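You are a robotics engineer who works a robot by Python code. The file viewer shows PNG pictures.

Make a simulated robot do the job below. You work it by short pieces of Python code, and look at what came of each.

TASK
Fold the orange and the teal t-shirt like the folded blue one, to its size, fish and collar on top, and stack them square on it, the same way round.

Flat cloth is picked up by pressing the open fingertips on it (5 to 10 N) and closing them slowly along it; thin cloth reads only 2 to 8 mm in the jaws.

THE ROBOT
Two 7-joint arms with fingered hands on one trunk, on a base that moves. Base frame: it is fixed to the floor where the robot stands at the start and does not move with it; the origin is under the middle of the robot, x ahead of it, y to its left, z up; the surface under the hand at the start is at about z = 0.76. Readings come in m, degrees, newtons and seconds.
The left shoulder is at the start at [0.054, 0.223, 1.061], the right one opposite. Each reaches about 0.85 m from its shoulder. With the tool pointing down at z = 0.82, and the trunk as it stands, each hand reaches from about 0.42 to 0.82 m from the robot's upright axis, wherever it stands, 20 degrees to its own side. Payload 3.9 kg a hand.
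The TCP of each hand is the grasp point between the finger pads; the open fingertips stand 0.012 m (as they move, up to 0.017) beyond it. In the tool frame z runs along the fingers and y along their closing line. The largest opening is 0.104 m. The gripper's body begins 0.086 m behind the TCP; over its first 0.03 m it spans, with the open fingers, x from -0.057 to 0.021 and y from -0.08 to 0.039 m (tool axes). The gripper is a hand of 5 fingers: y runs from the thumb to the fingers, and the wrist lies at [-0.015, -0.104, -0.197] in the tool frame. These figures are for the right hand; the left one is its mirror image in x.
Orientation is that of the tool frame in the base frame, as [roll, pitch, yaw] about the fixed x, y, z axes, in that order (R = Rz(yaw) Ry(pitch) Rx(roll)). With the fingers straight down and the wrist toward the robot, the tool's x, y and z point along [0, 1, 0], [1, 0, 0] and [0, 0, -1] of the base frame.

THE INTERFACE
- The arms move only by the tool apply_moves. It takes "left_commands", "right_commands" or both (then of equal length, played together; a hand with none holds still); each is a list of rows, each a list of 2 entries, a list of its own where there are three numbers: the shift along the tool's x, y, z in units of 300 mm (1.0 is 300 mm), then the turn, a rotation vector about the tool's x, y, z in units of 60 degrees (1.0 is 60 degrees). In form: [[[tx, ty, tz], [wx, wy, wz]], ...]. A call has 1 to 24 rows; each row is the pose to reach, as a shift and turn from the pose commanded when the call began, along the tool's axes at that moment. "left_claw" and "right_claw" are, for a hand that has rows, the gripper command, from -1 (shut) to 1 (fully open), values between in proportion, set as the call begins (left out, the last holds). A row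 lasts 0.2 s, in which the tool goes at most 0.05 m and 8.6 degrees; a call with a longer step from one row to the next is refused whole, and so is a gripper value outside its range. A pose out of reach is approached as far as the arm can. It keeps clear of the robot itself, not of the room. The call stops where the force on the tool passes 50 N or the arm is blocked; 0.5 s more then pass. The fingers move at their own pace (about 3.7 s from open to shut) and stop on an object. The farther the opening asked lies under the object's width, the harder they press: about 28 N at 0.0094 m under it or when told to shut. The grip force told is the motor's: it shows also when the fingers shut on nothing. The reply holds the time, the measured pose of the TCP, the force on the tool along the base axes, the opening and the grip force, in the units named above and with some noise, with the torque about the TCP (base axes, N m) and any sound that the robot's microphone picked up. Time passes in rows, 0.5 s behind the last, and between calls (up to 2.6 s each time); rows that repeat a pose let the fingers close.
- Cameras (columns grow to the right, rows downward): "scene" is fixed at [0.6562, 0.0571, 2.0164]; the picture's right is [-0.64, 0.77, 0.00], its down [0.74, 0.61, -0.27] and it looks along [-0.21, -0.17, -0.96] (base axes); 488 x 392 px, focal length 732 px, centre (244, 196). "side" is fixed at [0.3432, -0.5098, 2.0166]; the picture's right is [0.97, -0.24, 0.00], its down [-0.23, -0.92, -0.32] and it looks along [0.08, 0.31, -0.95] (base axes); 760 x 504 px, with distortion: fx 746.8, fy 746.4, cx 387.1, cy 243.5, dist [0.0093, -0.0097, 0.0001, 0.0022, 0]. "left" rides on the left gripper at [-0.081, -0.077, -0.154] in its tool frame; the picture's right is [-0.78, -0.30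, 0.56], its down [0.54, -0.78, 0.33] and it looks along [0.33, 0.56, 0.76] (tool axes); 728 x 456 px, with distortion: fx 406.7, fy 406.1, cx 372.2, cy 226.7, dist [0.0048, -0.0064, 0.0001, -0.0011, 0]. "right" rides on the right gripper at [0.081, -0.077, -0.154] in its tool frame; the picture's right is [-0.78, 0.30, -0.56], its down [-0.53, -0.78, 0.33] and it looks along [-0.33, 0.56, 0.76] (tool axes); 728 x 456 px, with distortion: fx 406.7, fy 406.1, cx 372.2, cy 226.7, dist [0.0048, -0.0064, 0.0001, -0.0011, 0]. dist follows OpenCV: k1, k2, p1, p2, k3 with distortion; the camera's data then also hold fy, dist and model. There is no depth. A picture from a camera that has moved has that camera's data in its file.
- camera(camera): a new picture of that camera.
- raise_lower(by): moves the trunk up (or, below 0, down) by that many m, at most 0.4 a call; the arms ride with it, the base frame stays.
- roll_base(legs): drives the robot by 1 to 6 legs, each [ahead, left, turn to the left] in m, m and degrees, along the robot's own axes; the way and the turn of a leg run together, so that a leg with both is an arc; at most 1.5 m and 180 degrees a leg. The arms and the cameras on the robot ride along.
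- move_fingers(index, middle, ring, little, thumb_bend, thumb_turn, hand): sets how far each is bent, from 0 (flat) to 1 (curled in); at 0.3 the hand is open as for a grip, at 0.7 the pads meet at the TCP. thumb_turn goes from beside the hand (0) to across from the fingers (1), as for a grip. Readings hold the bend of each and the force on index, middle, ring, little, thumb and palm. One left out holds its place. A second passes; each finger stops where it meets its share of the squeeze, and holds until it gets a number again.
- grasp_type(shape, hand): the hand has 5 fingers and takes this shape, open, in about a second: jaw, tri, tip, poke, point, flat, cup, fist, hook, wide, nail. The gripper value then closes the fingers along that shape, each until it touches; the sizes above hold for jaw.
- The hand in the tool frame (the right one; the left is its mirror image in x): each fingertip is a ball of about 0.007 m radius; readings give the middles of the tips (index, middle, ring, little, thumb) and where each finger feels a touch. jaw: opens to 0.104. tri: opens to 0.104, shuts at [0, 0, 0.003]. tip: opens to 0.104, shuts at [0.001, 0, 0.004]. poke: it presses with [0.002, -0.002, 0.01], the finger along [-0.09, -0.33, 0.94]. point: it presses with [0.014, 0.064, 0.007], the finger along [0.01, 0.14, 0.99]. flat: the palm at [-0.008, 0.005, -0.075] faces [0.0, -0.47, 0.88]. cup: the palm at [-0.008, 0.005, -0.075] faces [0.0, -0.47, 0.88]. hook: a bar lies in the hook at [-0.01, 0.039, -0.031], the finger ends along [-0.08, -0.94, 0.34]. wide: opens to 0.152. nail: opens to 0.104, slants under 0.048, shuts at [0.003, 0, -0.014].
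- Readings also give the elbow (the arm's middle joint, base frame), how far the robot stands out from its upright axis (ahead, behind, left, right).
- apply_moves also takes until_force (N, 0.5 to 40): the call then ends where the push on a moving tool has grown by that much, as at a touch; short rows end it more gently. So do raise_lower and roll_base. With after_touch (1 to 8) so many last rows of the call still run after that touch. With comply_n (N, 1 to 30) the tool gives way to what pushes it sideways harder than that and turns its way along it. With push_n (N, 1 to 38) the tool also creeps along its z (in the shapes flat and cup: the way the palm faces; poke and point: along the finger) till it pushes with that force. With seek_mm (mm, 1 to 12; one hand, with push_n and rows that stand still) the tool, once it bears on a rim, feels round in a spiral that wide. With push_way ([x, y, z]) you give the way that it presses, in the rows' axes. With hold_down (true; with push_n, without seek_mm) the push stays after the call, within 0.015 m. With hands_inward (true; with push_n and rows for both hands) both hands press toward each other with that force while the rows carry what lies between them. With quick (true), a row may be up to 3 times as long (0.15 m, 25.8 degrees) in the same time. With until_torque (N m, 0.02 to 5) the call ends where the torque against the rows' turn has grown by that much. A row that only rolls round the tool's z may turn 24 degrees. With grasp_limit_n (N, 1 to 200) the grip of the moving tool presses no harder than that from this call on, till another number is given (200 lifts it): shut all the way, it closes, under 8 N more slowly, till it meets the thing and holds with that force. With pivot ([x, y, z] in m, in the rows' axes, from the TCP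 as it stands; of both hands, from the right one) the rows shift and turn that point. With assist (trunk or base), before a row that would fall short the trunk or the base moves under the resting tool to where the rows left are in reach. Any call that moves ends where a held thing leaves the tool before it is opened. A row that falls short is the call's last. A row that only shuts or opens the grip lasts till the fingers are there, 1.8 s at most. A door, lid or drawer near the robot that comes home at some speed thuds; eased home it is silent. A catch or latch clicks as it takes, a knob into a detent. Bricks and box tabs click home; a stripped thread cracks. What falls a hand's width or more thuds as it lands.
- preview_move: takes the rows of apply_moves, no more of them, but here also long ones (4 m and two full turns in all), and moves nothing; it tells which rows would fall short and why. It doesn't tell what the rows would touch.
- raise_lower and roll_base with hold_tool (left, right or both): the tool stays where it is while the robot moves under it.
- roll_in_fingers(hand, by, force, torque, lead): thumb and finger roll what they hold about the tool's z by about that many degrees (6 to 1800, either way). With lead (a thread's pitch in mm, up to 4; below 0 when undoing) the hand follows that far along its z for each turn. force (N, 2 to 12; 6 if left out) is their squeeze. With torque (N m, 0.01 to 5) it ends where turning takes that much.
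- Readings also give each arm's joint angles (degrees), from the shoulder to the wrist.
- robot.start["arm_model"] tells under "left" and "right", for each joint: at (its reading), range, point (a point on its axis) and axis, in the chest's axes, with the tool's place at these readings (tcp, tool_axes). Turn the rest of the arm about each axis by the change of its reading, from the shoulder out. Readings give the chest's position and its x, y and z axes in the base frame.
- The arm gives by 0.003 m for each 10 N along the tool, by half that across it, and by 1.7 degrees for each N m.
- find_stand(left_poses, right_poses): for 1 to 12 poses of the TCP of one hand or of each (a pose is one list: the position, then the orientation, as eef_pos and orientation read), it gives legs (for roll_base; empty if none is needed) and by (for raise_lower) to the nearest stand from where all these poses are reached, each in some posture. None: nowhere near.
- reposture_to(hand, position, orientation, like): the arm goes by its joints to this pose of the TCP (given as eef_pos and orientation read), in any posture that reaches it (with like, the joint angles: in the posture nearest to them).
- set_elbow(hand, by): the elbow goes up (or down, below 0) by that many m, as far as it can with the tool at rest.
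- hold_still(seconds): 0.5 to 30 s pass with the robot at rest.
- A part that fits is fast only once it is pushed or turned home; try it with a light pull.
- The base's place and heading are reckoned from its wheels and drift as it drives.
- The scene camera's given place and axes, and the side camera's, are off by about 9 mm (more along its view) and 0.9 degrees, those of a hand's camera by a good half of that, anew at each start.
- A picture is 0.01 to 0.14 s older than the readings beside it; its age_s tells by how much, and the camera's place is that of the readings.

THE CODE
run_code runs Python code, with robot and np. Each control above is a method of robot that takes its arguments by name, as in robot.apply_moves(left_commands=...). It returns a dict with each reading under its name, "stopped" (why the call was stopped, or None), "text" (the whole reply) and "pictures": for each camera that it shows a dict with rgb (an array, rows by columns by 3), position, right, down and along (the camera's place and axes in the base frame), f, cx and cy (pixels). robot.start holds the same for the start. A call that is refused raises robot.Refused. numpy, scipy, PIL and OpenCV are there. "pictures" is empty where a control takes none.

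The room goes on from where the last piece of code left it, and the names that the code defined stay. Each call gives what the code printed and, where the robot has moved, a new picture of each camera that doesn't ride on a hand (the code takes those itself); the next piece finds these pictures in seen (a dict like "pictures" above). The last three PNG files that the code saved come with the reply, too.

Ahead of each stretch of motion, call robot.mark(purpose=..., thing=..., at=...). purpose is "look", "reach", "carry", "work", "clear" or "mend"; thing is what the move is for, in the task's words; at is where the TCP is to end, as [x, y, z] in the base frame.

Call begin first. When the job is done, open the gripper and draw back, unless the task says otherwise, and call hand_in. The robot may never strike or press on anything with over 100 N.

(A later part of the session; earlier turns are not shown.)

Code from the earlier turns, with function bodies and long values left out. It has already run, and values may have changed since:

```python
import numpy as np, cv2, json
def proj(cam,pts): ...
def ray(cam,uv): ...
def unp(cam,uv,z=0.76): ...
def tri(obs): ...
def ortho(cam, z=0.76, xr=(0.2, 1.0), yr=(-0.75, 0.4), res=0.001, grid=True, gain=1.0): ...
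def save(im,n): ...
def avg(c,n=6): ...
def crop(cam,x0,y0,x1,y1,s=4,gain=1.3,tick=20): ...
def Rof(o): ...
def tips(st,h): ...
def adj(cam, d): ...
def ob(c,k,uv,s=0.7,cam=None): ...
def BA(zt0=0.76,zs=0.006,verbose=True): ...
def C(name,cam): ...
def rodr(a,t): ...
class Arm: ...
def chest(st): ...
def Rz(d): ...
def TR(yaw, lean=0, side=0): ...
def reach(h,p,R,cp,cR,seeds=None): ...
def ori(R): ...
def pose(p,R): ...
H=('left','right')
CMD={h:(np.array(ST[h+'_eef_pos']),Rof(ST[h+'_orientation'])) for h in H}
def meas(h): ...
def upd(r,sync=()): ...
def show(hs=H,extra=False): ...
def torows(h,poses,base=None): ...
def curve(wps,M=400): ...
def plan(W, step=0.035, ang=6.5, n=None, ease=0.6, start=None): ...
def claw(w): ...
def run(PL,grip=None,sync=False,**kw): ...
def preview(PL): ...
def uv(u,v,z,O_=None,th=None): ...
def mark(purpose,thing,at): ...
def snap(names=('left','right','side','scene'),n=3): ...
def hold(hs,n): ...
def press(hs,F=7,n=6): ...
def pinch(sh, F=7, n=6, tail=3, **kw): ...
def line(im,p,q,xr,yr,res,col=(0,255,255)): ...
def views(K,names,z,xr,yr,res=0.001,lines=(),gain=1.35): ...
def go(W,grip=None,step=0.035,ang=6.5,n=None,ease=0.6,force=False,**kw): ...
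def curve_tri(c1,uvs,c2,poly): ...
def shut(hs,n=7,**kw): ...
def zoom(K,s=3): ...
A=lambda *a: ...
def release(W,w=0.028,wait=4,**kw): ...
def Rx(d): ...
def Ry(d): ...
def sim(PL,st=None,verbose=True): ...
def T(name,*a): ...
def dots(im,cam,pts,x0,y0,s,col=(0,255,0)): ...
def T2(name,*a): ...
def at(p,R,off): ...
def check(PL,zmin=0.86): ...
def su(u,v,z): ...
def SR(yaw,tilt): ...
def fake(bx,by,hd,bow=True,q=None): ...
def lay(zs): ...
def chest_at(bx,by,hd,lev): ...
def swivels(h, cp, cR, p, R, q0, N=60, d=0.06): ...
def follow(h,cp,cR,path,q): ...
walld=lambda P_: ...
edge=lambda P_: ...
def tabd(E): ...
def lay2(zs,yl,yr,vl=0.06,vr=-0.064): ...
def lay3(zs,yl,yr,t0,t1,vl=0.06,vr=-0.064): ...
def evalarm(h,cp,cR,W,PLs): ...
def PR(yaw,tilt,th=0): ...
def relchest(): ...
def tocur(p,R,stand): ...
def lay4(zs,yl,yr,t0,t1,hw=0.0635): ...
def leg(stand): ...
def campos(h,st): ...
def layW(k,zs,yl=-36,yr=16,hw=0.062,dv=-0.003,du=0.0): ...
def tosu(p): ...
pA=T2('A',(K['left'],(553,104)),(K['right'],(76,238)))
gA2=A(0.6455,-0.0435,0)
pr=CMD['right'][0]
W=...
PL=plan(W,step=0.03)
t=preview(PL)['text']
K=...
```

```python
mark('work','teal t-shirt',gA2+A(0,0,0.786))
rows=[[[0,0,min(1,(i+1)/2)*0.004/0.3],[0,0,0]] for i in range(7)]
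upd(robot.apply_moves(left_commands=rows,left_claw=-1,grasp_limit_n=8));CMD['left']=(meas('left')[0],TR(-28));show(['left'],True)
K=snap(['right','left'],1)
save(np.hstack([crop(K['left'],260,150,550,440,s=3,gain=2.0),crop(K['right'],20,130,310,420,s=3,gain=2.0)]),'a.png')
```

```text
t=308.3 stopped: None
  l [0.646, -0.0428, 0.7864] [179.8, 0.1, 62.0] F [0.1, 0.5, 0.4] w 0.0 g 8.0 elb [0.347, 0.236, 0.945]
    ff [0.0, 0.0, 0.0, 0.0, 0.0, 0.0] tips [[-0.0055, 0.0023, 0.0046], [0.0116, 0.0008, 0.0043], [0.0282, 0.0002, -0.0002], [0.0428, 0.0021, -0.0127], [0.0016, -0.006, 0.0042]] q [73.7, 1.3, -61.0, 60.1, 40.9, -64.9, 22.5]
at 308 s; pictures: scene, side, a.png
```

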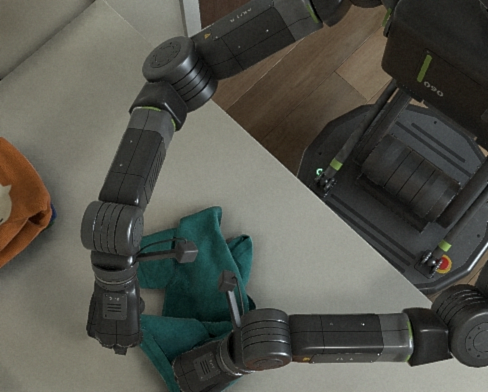

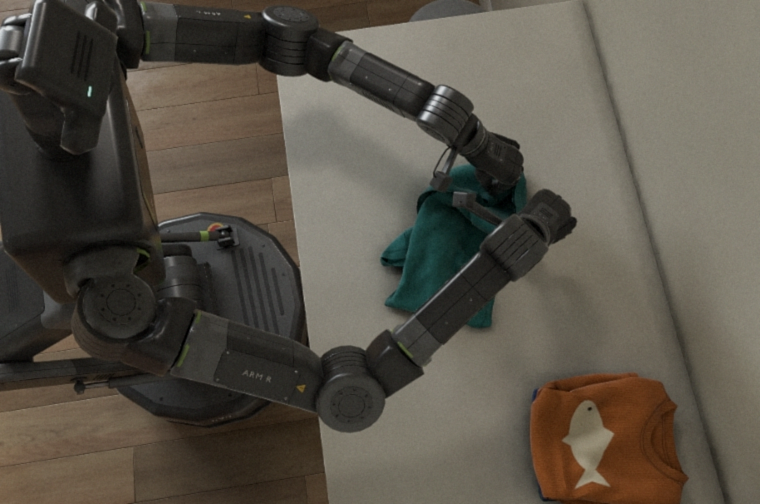

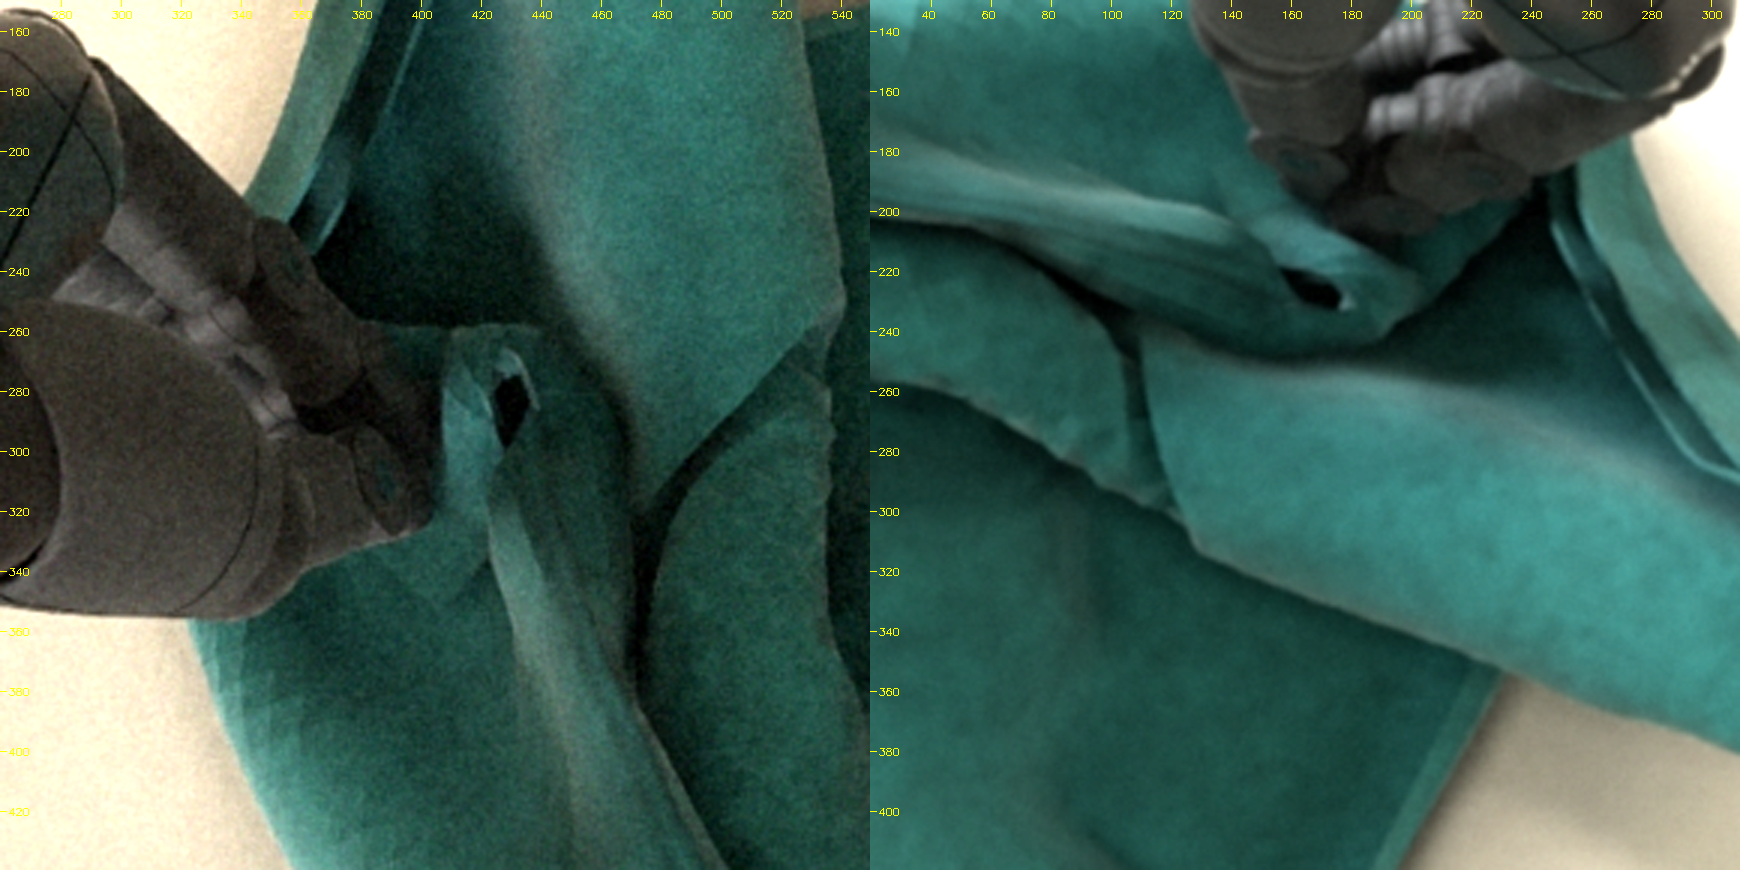

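```python
mark('mend','teal t-shirt',gA2+A(-0.005,0.005,0.825))
go({'left':[(gA2+A(-0.001,0.001,0.805),TR(-28)),(gA2+A(-0.005,0.005,0.825),TR(-29))]},grip={'left':0.026},n=6,ease=0.3);show(['left'],True)
K=snap(['right','left'],3)
save(np.hstack([crop(K['left'],330,190,550,410,s=4,gain=2.0),crop(K['right'],70,110,290,330,s=4,gain=2.0)]),'a.png')
save(np.hstack([views(K,['left','right'],0.783,(0.58,0.71),(-0.10,0.03),0.00018,gain=2.0)]),'b.png')
```

```text
t=310.0 stopped: None
  l [0.6399, -0.0389, 0.8255] [179.9, 0.0, 61.0] F [-0.1, 0.4, 0.0] w 0.0232 g 0.0 elb [0.352, 0.244, 0.959]
    ff [0.0, 0.1, 0.0, 0.1, 0.0, 0.0] tips [[-0.0064, 0.02, 0.004], [0.0112, 0.0196, 0.0034], [0.028, 0.0199, 0.0005], [0.0431, 0.0233, -0.0118], [-0.0002, -0.021, 0.0028]] q [76.2, 2.6, -59.3, 64.5, 42.8, -70.0, 22.3]
at 310 s; pictures: scene, side, a.png, b.png
```

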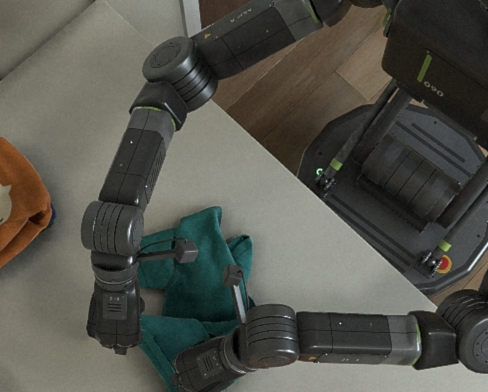

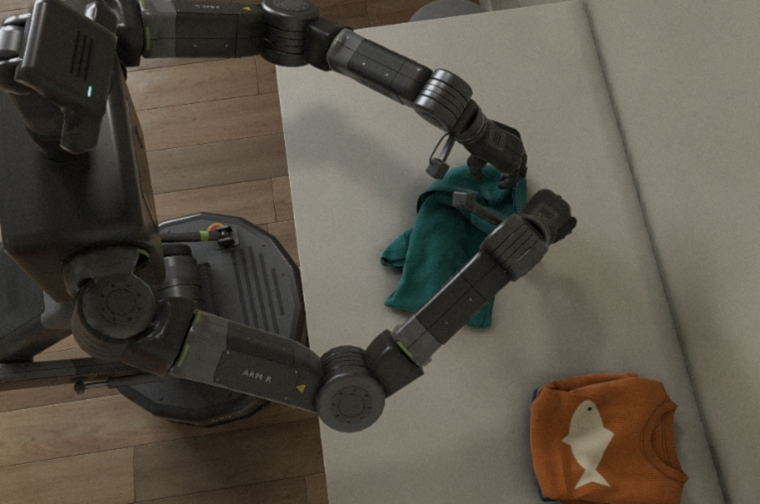

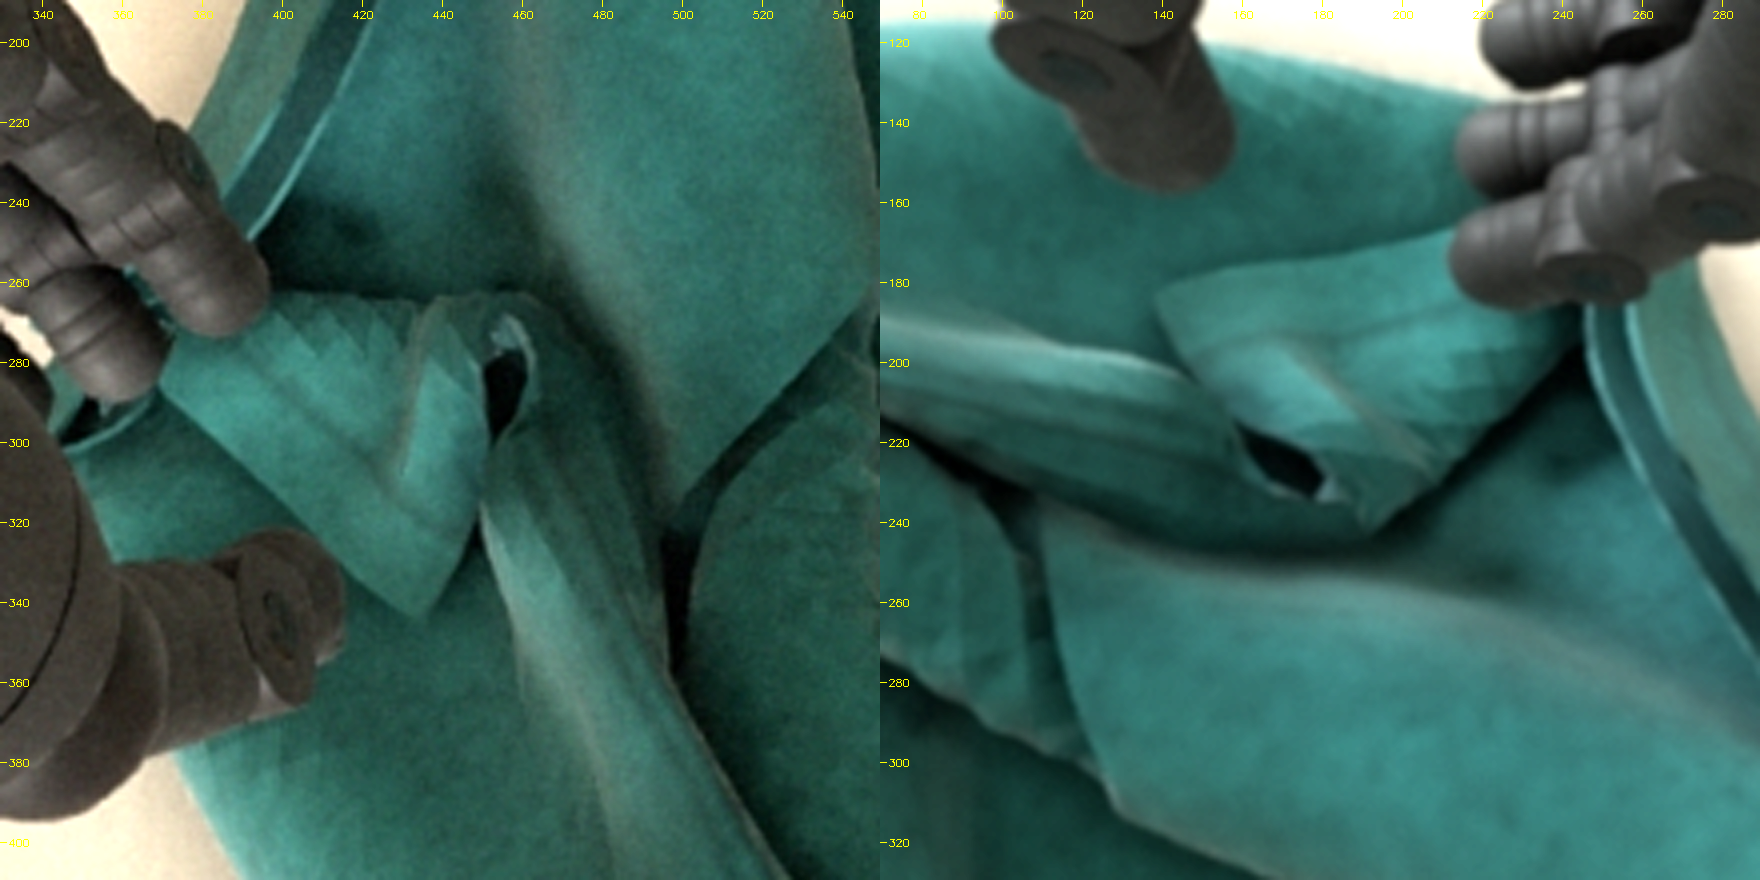

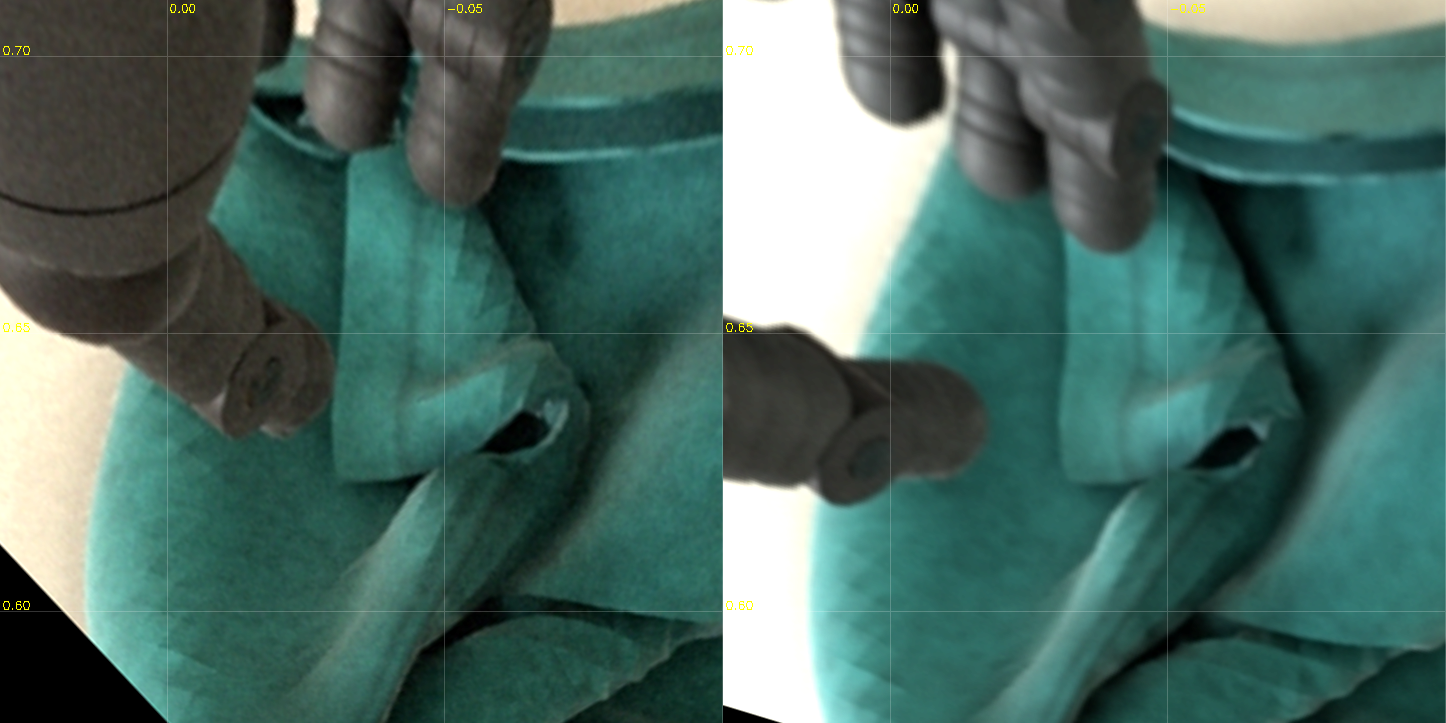

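```python
Rg=TR(-15,20);th=A(0.6295,-0.040,0.7748)
g=th-Rg@A(0,-0.0205,0.003);print(g)
W={'left':[(g+A(-0.003,0.001,0.022),TR(-17,17)),(g,Rg)]}
PL=plan(W,step=0.015,ang=5);check(PL)
mark('mend','teal t-shirt',g)
go(W,step=0.015,ang=5);show(['left'],True)
K=snap(['right','left'],1)
save(np.hstack([crop(K['left'],280,190,500,410,s=4,gain=2.2),crop(K['right'],70,110,290,330,s=4,gain=2.0)]),'a.png')
```

```text
[ 0.64711621 -0.04472025  0.78463049]
left elbow min z 0.893 min y 0.246 end [0.321 0.26  0.893] wrist end [0.536 0.001 0.904] minz 0.904 q [ 64.   6. -64.  77.   9. -60.  52.] err 0.0000
t=311.9 stopped: None
  l [0.6463, -0.0449, 0.785] [159.8, 0.0, 75.1] F [-0.3, 0.4, 1.1] w 0.0234 g 0.0 elb [0.319, 0.262, 0.894]
    ff [0.0, 0.0, 0.0, 0.0, 0.1, 0.0] tips [[-0.0064, 0.02, 0.004], [0.0112, 0.0196, 0.0034], [0.028, 0.0199, 0.0005], [0.0431, 0.0233, -0.0118], [-0.0002, -0.021, 0.0028]] q [63.6, 6.0, -63.9, 77.3, 8.8, -60.1, 52.1]
at 312 s; pictures: scene, side, a.png
```

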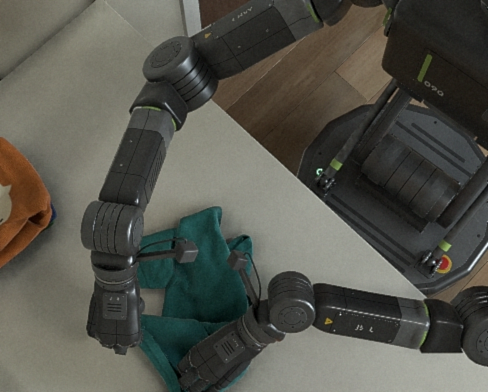

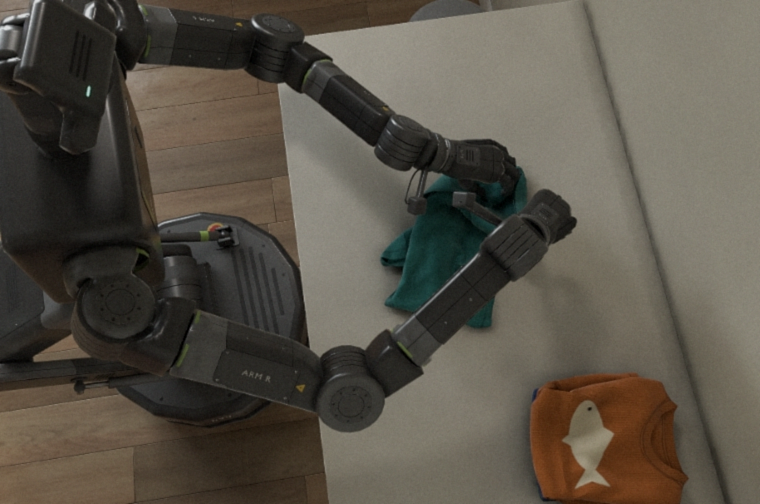

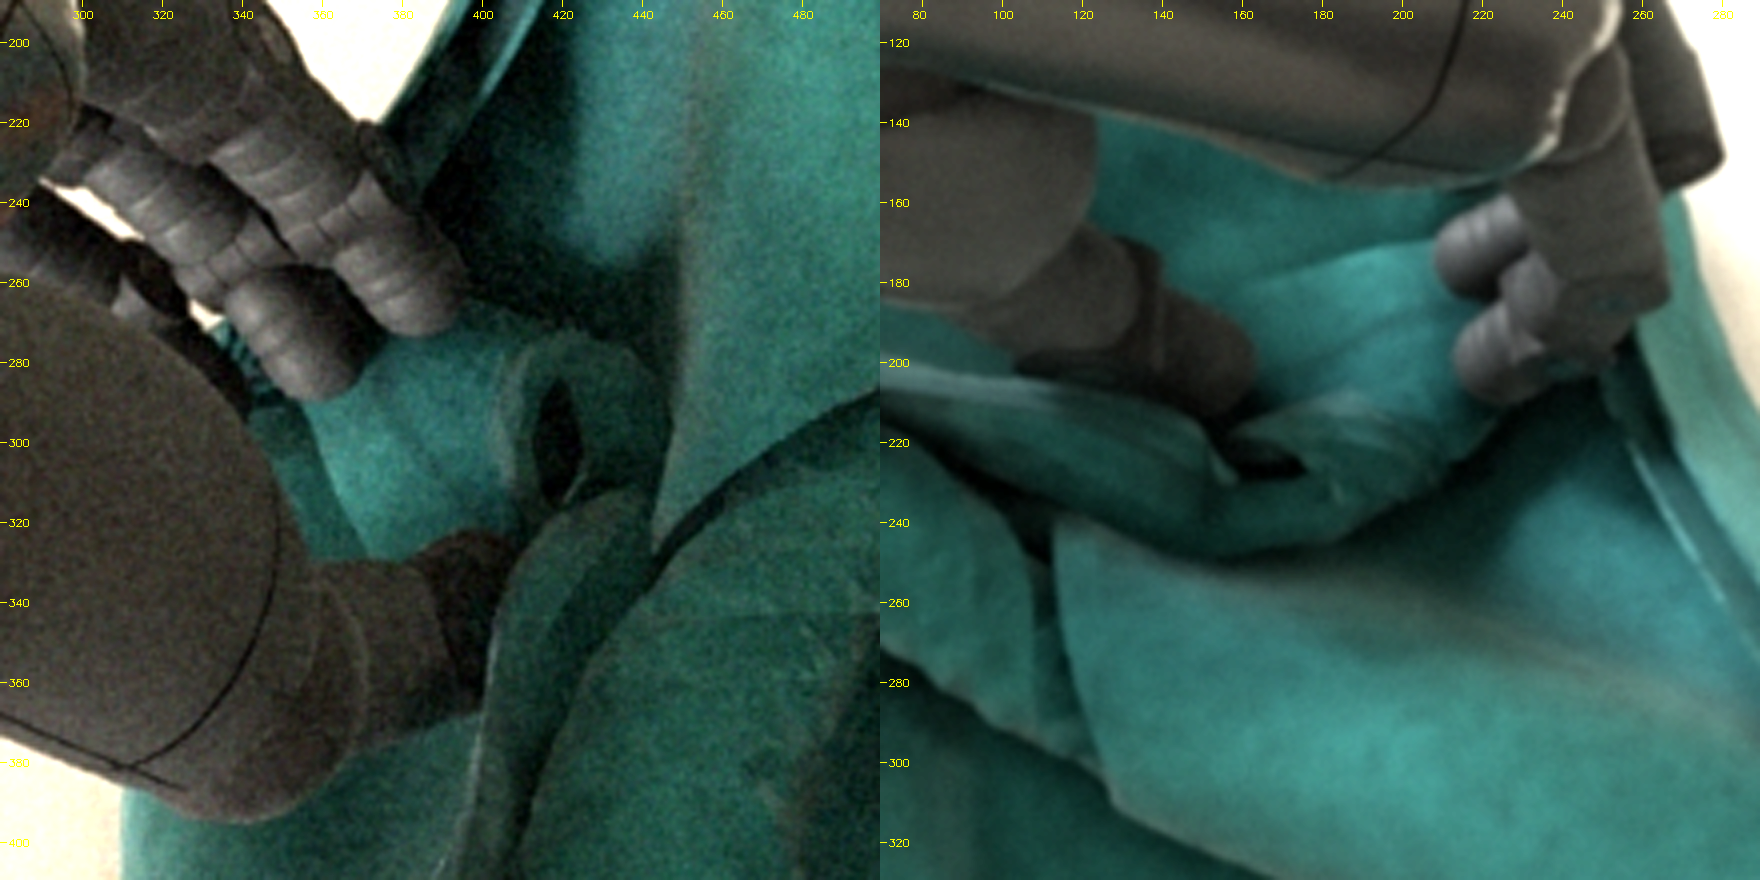

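```python
Rg=TR(-15,8);g=th-Rg@A(0,-0.0205,0.003)
go({'left':[(g,Rg)]},n=3,ease=0.3);show(['left'])
mark('work','teal t-shirt',g)
rows=[[[0,-0.010*min(1,(i+1)/5)/0.3,0],[0,0,0]] for i in range(8)]
upd(robot.apply_moves(left_commands=rows,left_claw=-1,grasp_limit_n=8));CMD['left']=(meas('left')[0],Rg);show(['left'],True)
K=snap(['right','left'],1)
save(np.hstack([crop(K['left'],280,190,500,410,s=4,gain=2.2),crop(K['right'],70,110,290,330,s=4,gain=2.0)]),'a.png')
```

```text
t=313.1 stopped: None
  l [0.6491, -0.0452, 0.7813] [172.0, -0.2, 75.1] F [0.1, 0.5, 0.5] w 0.0236 g 0.1 elb [0.335, 0.237, 0.921]
t=315.2 stopped: None
  l [0.6387, -0.042, 0.7798] [171.9, -0.3, 75.1] F [0.5, 0.5, 2.2] w 0.0 g 8.5 elb [0.334, 0.247, 0.918]
    ff [0.0, 0.1, 0.0, 0.1, 0.0, 0.1] tips [[-0.0067, 0.0018, 0.0034], [0.0105, 0.0003, 0.0052], [0.0278, -0.0004, -0.0002], [0.0442, 0.0009, -0.0111], [0.0014, -0.0036, 0.004]] q [68.6, 3.3, -63.4, 71.1, 22.6, -67.1, 45.1]
at 315 s; pictures: scene, side, a.png
```

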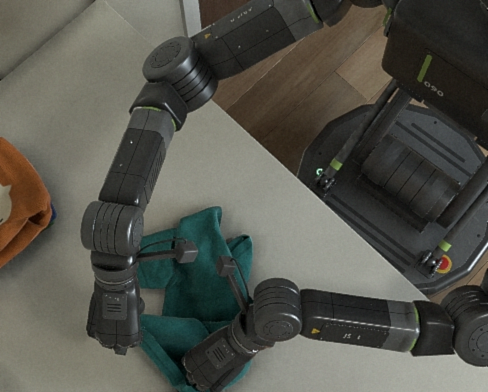

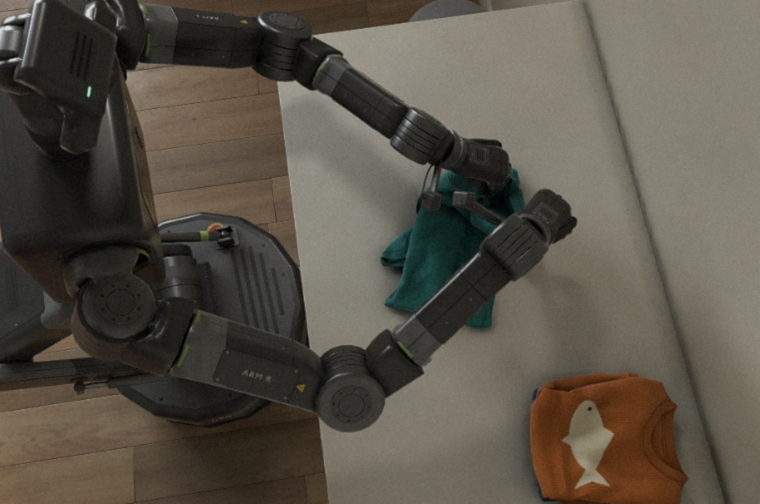

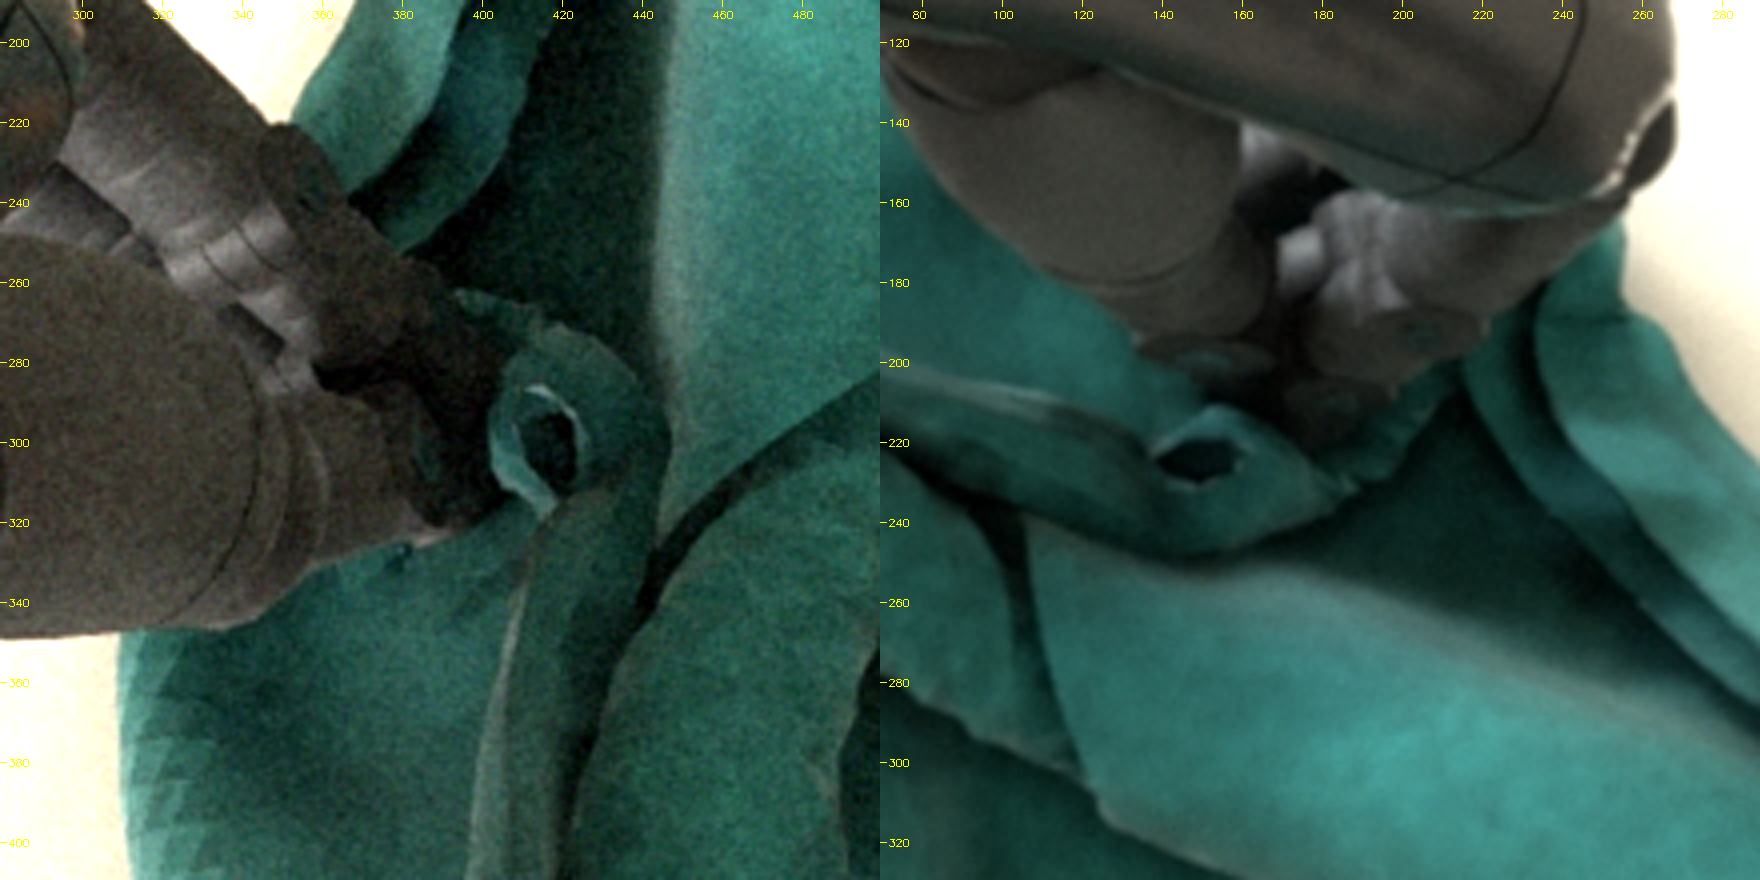

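```python
mark('mend','teal t-shirt',A(0.635,-0.025,0.83))
go({'left':[(A(0.639,-0.041,0.803),TR(-16,6)),(A(0.636,-0.028,0.83),TR(-30,2))]},grip={'left':0.03},n=6,ease=0.3);show(['left'],True)
K=snap(['right','left'],3)
save(np.hstack([crop(K['left'],330,170,550,390,s=4,gain=2.0),crop(K['right'],70,110,290,330,s=4,gain=2.0)]),'a.png')
save(np.hstack([views(K,['left','right'],0.780,(0.58,0.71),(-0.10,0.03),0.00018,gain=2.0)]),'b.png')
```

```text
t=316.9 stopped: None
  l [0.6362, -0.0285, 0.8294] [178.0, -0.2, 60.1] F [-0.2, 0.7, 0.0] w 0.0291 g 0.0 elb [0.349, 0.261, 0.952]
    ff [0.0, 0.0, 0.1, 0.0, 0.0, 0.1] tips [[-0.0062, 0.0222, 0.0038], [0.0101, 0.0218, 0.0038], [0.0281, 0.0218, 0.0013], [0.043, 0.0247, -0.0121], [0.0003, -0.0224, 0.0024]] q [74.8, 5.6, -58.8, 69.4, 42.3, -69.7, 22.5]
at 317 s; pictures: scene, side, a.png, b.png
```

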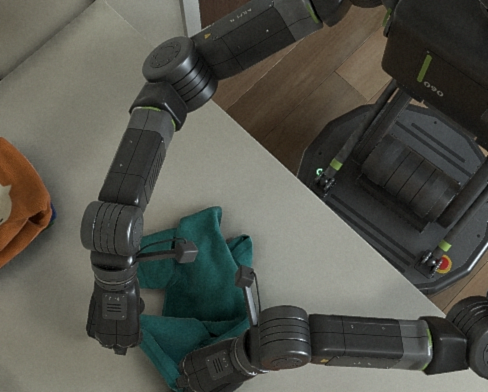

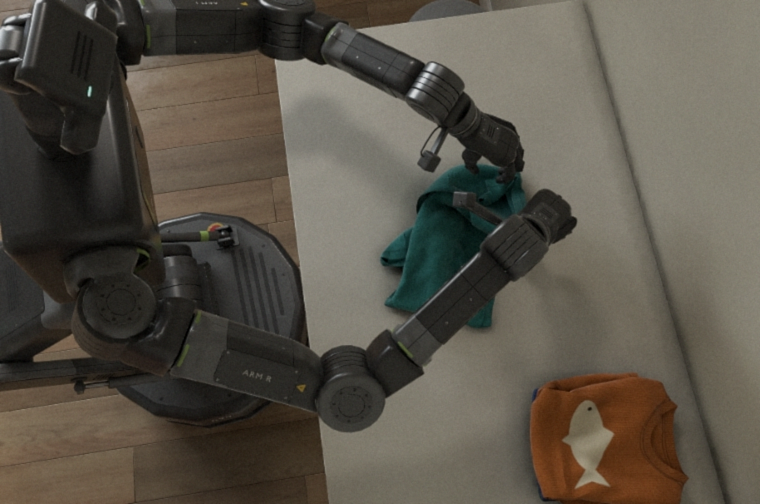

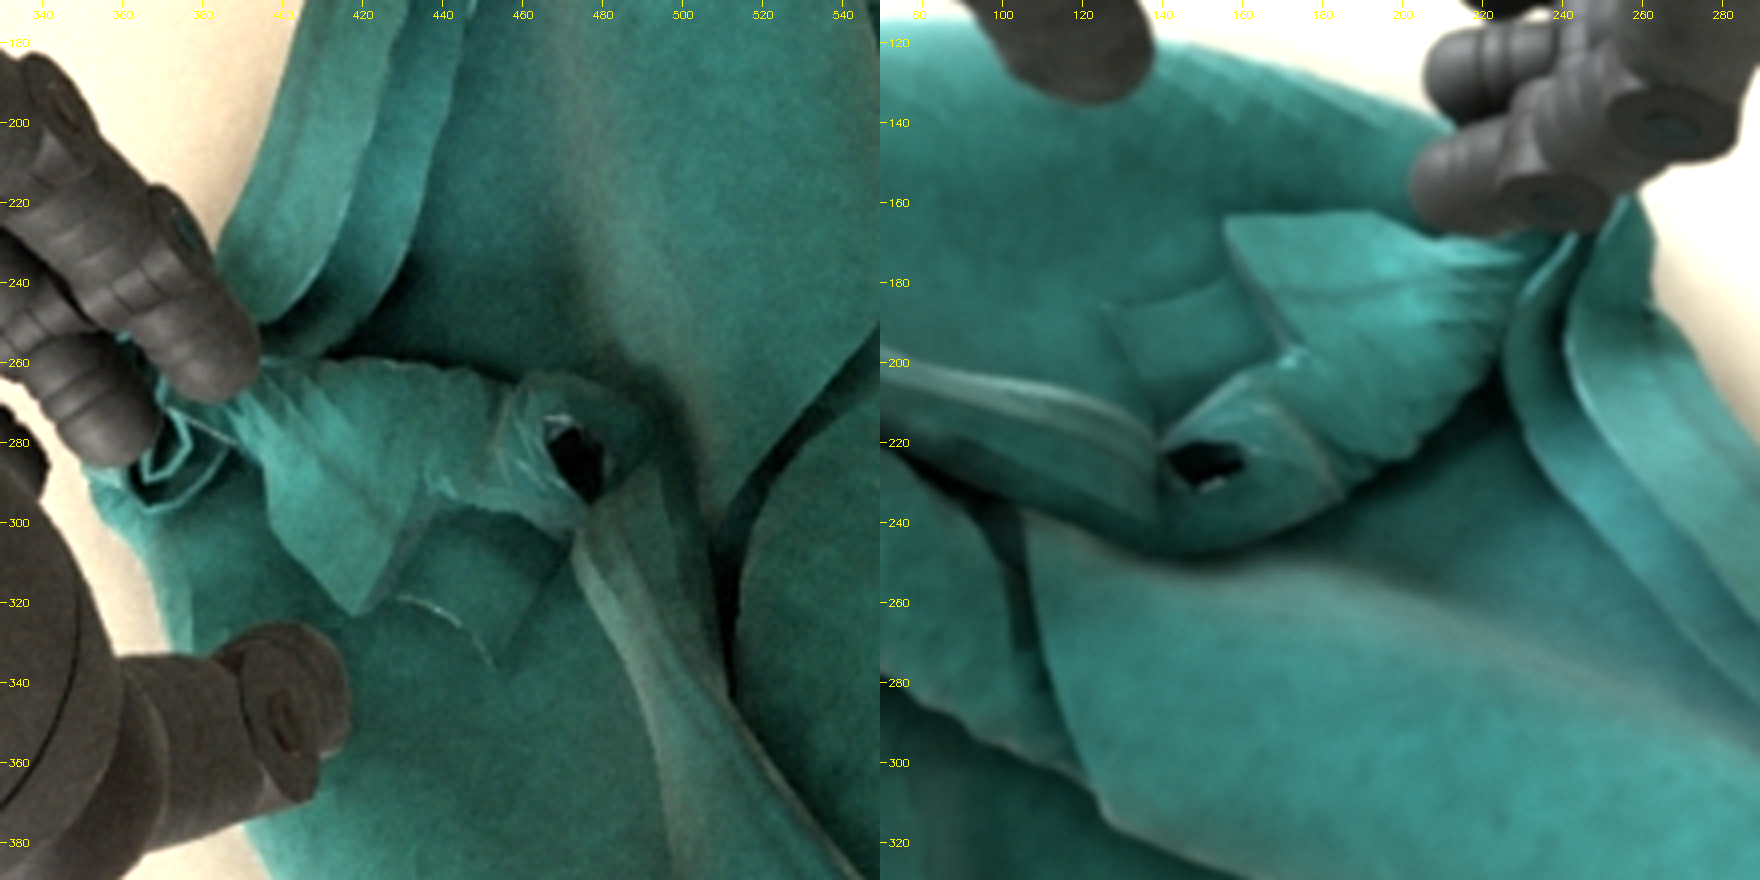

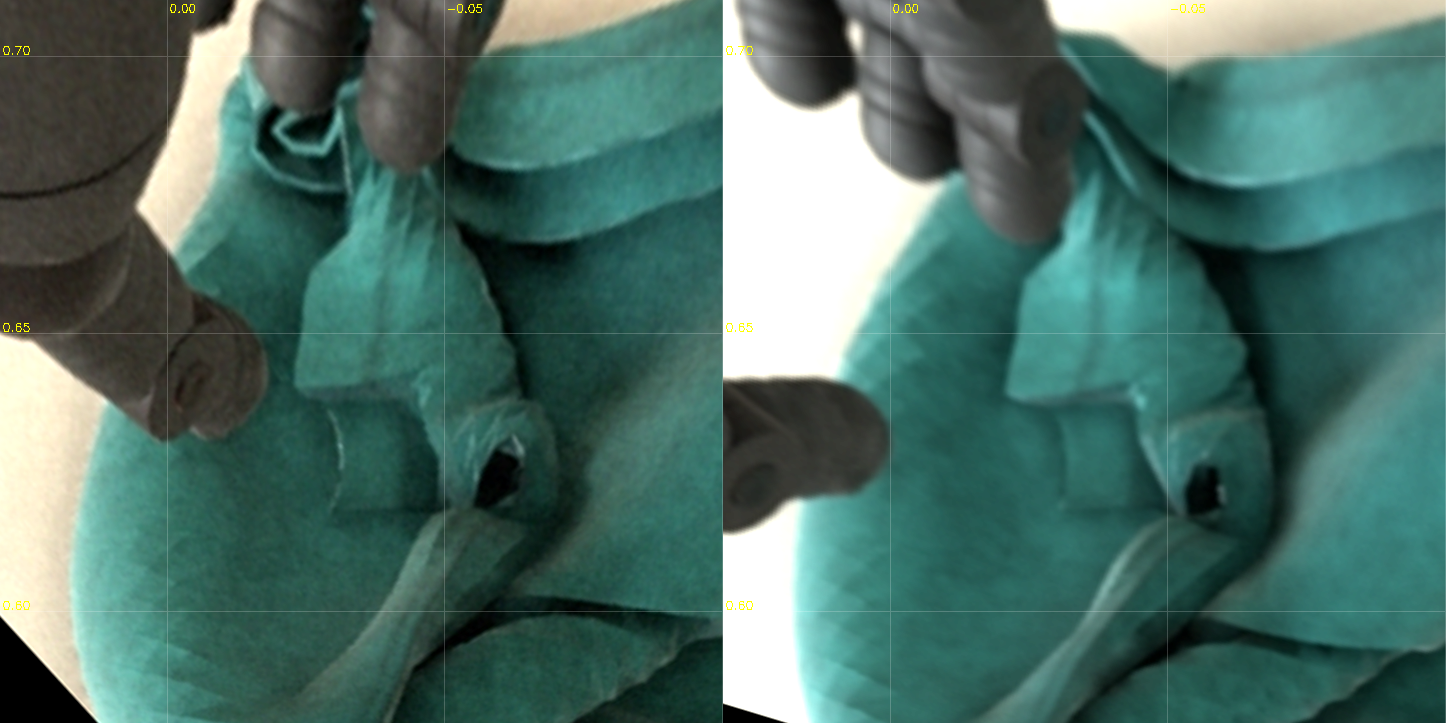

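```python
T2('peak',(K['left'],(418,323)),(K['right'],(155.5,163.5)))
T2('ridge_in',(K['left'],(436,294)),(K['right'],(172,197)))
T2('corner',(K['left'],(455,338)),(K['right'],(125,187)))
T2('hem_far',(K['left'],(397,301)),(K['right'],(192,162)))
T2('hem_near',(K['left'],(430,319)),(K['right'],(157,180)))
```

```text
peak [ 0.6359 -0.0247  0.7884] [array([0.2, 0. ]), array([ 0.1, -0.1])]
ridge_in [ 0.6386 -0.0438  0.7825] [array([1.5, 0.2]), array([ 1. , -1.1])]
corner [ 0.6199 -0.0285  0.7738] [array([-0.6, -0.1]), array([-0.4,  0.4])]
hem_far [ 0.6567 -0.027   0.7865] [array([0.4, 0.1]), array([ 0.2, -0.3])]
hem_near [ 0.6371 -0.0292  0.7765] [array([0.6, 0.1]), array([ 0.4, -0.4])]
at 317 s; pictures: none, as the robot has not moved
```

```python
Rg=TR(-8,3);g=A(0.6425,-0.036,0.7805)
W={'left':[(g+A(-0.001,0.001,0.025),TR(-10,3)),(g,Rg)]}
mark('mend','teal t-shirt',g)
go(W,grip={'left':0.021},step=0.012,ang=4);show(['left'])
press(['left'],5,4);show(['left'],True)
K=snap(['right','left'],1)
save(np.hstack([crop(K['left'],280,190,500,410,s=4,gain=2.2),crop(K['right'],70,110,290,330,s=4,gain=2.0)]),'a.png')
```

```text
t=319.3 stopped: None
  l [0.6425, -0.0363, 0.7801] [177.1, 0.0, 82.1] F [-0.1, 0.6, 0.9] w 0.0219 g 0.1 elb [0.34, 0.229, 0.932]
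t=320.6 stopped: None
  l [0.6431, -0.0368, 0.7775] [177.0, 0.1, 82.0] F [-0.2, 0.9, 4.0] w 0.0203 g 0.1 elb [0.34, 0.228, 0.931]
    ff [0.1, 0.0, 0.1, 0.1, 0.1, 0.1] tips [[-0.0059, 0.0174, 0.0043], [0.0103, 0.0169, 0.0045], [0.0281, 0.0171, 0.0011], [0.0436, 0.0198, -0.012], [0.0002, -0.0183, 0.0025]] q [70.9, 0.0, -62.8, 64.7, 24.4, -71.9, 48.2]
at 321 s; pictures: scene, side, a.png
```

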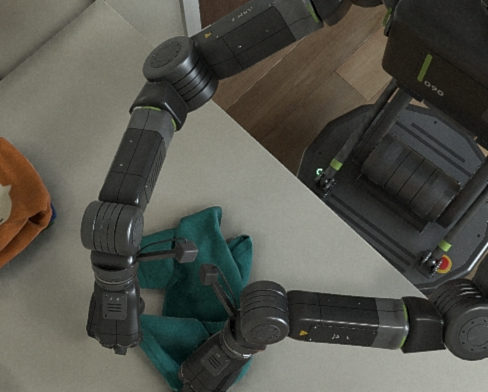

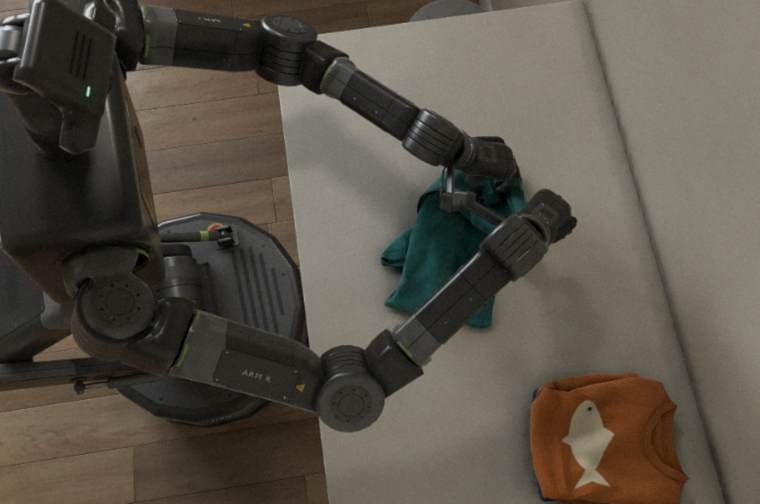

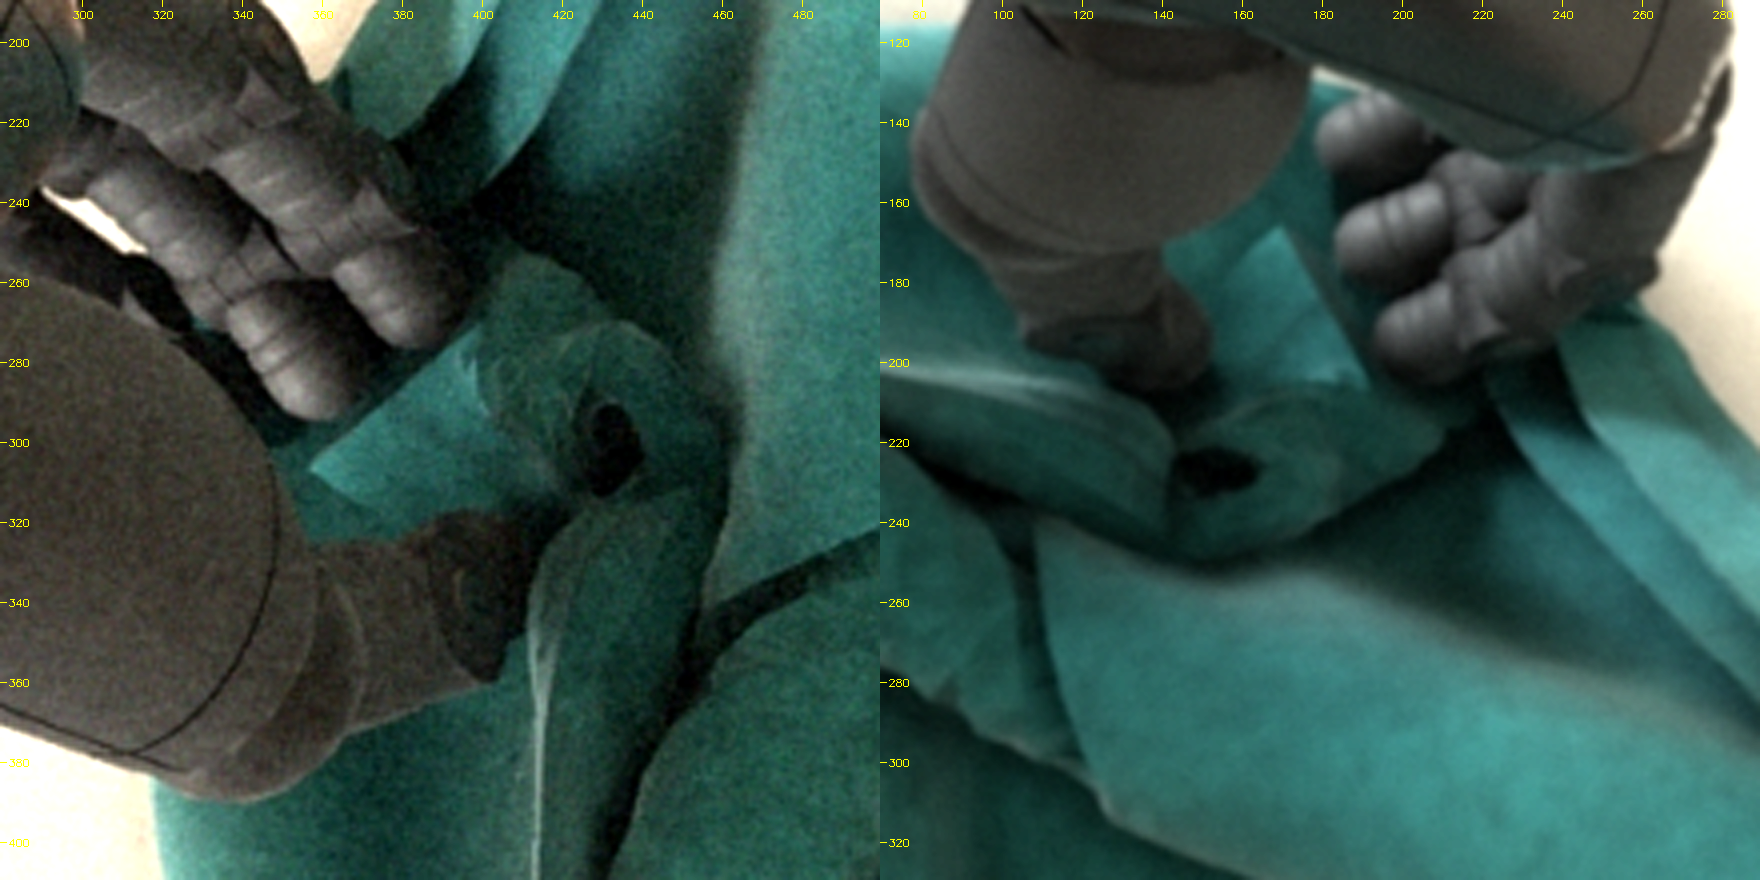

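```python
CMD['left']=(meas('left')[0],Rg)
mark('work','teal t-shirt',CMD['left'][0])
pinch({'left':0.0},F=4,n=5,tail=2,grasp_limit_n=8);show(['left'],True)
K=snap(['right','left'],1)
save(np.hstack([crop(K['left'],280,190,500,410,s=4,gain=2.2),crop(K['right'],70,110,290,330,s=4,gain=2.0)]),'a.png')
```

```text
t=323.4 stopped: None
  l [0.6432, -0.0366, 0.7787] [176.9, 0.1, 82.0] F [1.0, -0.3, 4.5] w 0.0 g 8.3 elb [0.34, 0.229, 0.931]
    ff [0.0, 0.1, 0.0, 0.1, 0.1, 0.0] tips [[-0.0079, 0.0053, 0.0047], [0.011, 0.0041, 0.0057], [0.0283, 0.0, 0.0006], [0.0433, 0.0023, -0.0133], [-0.0007, -0.0079, 0.0055]] q [70.9, 0.2, -62.8, 65.0, 24.3, -72.0, 48.3]
at 323 s; pictures: scene, side, a.png
```

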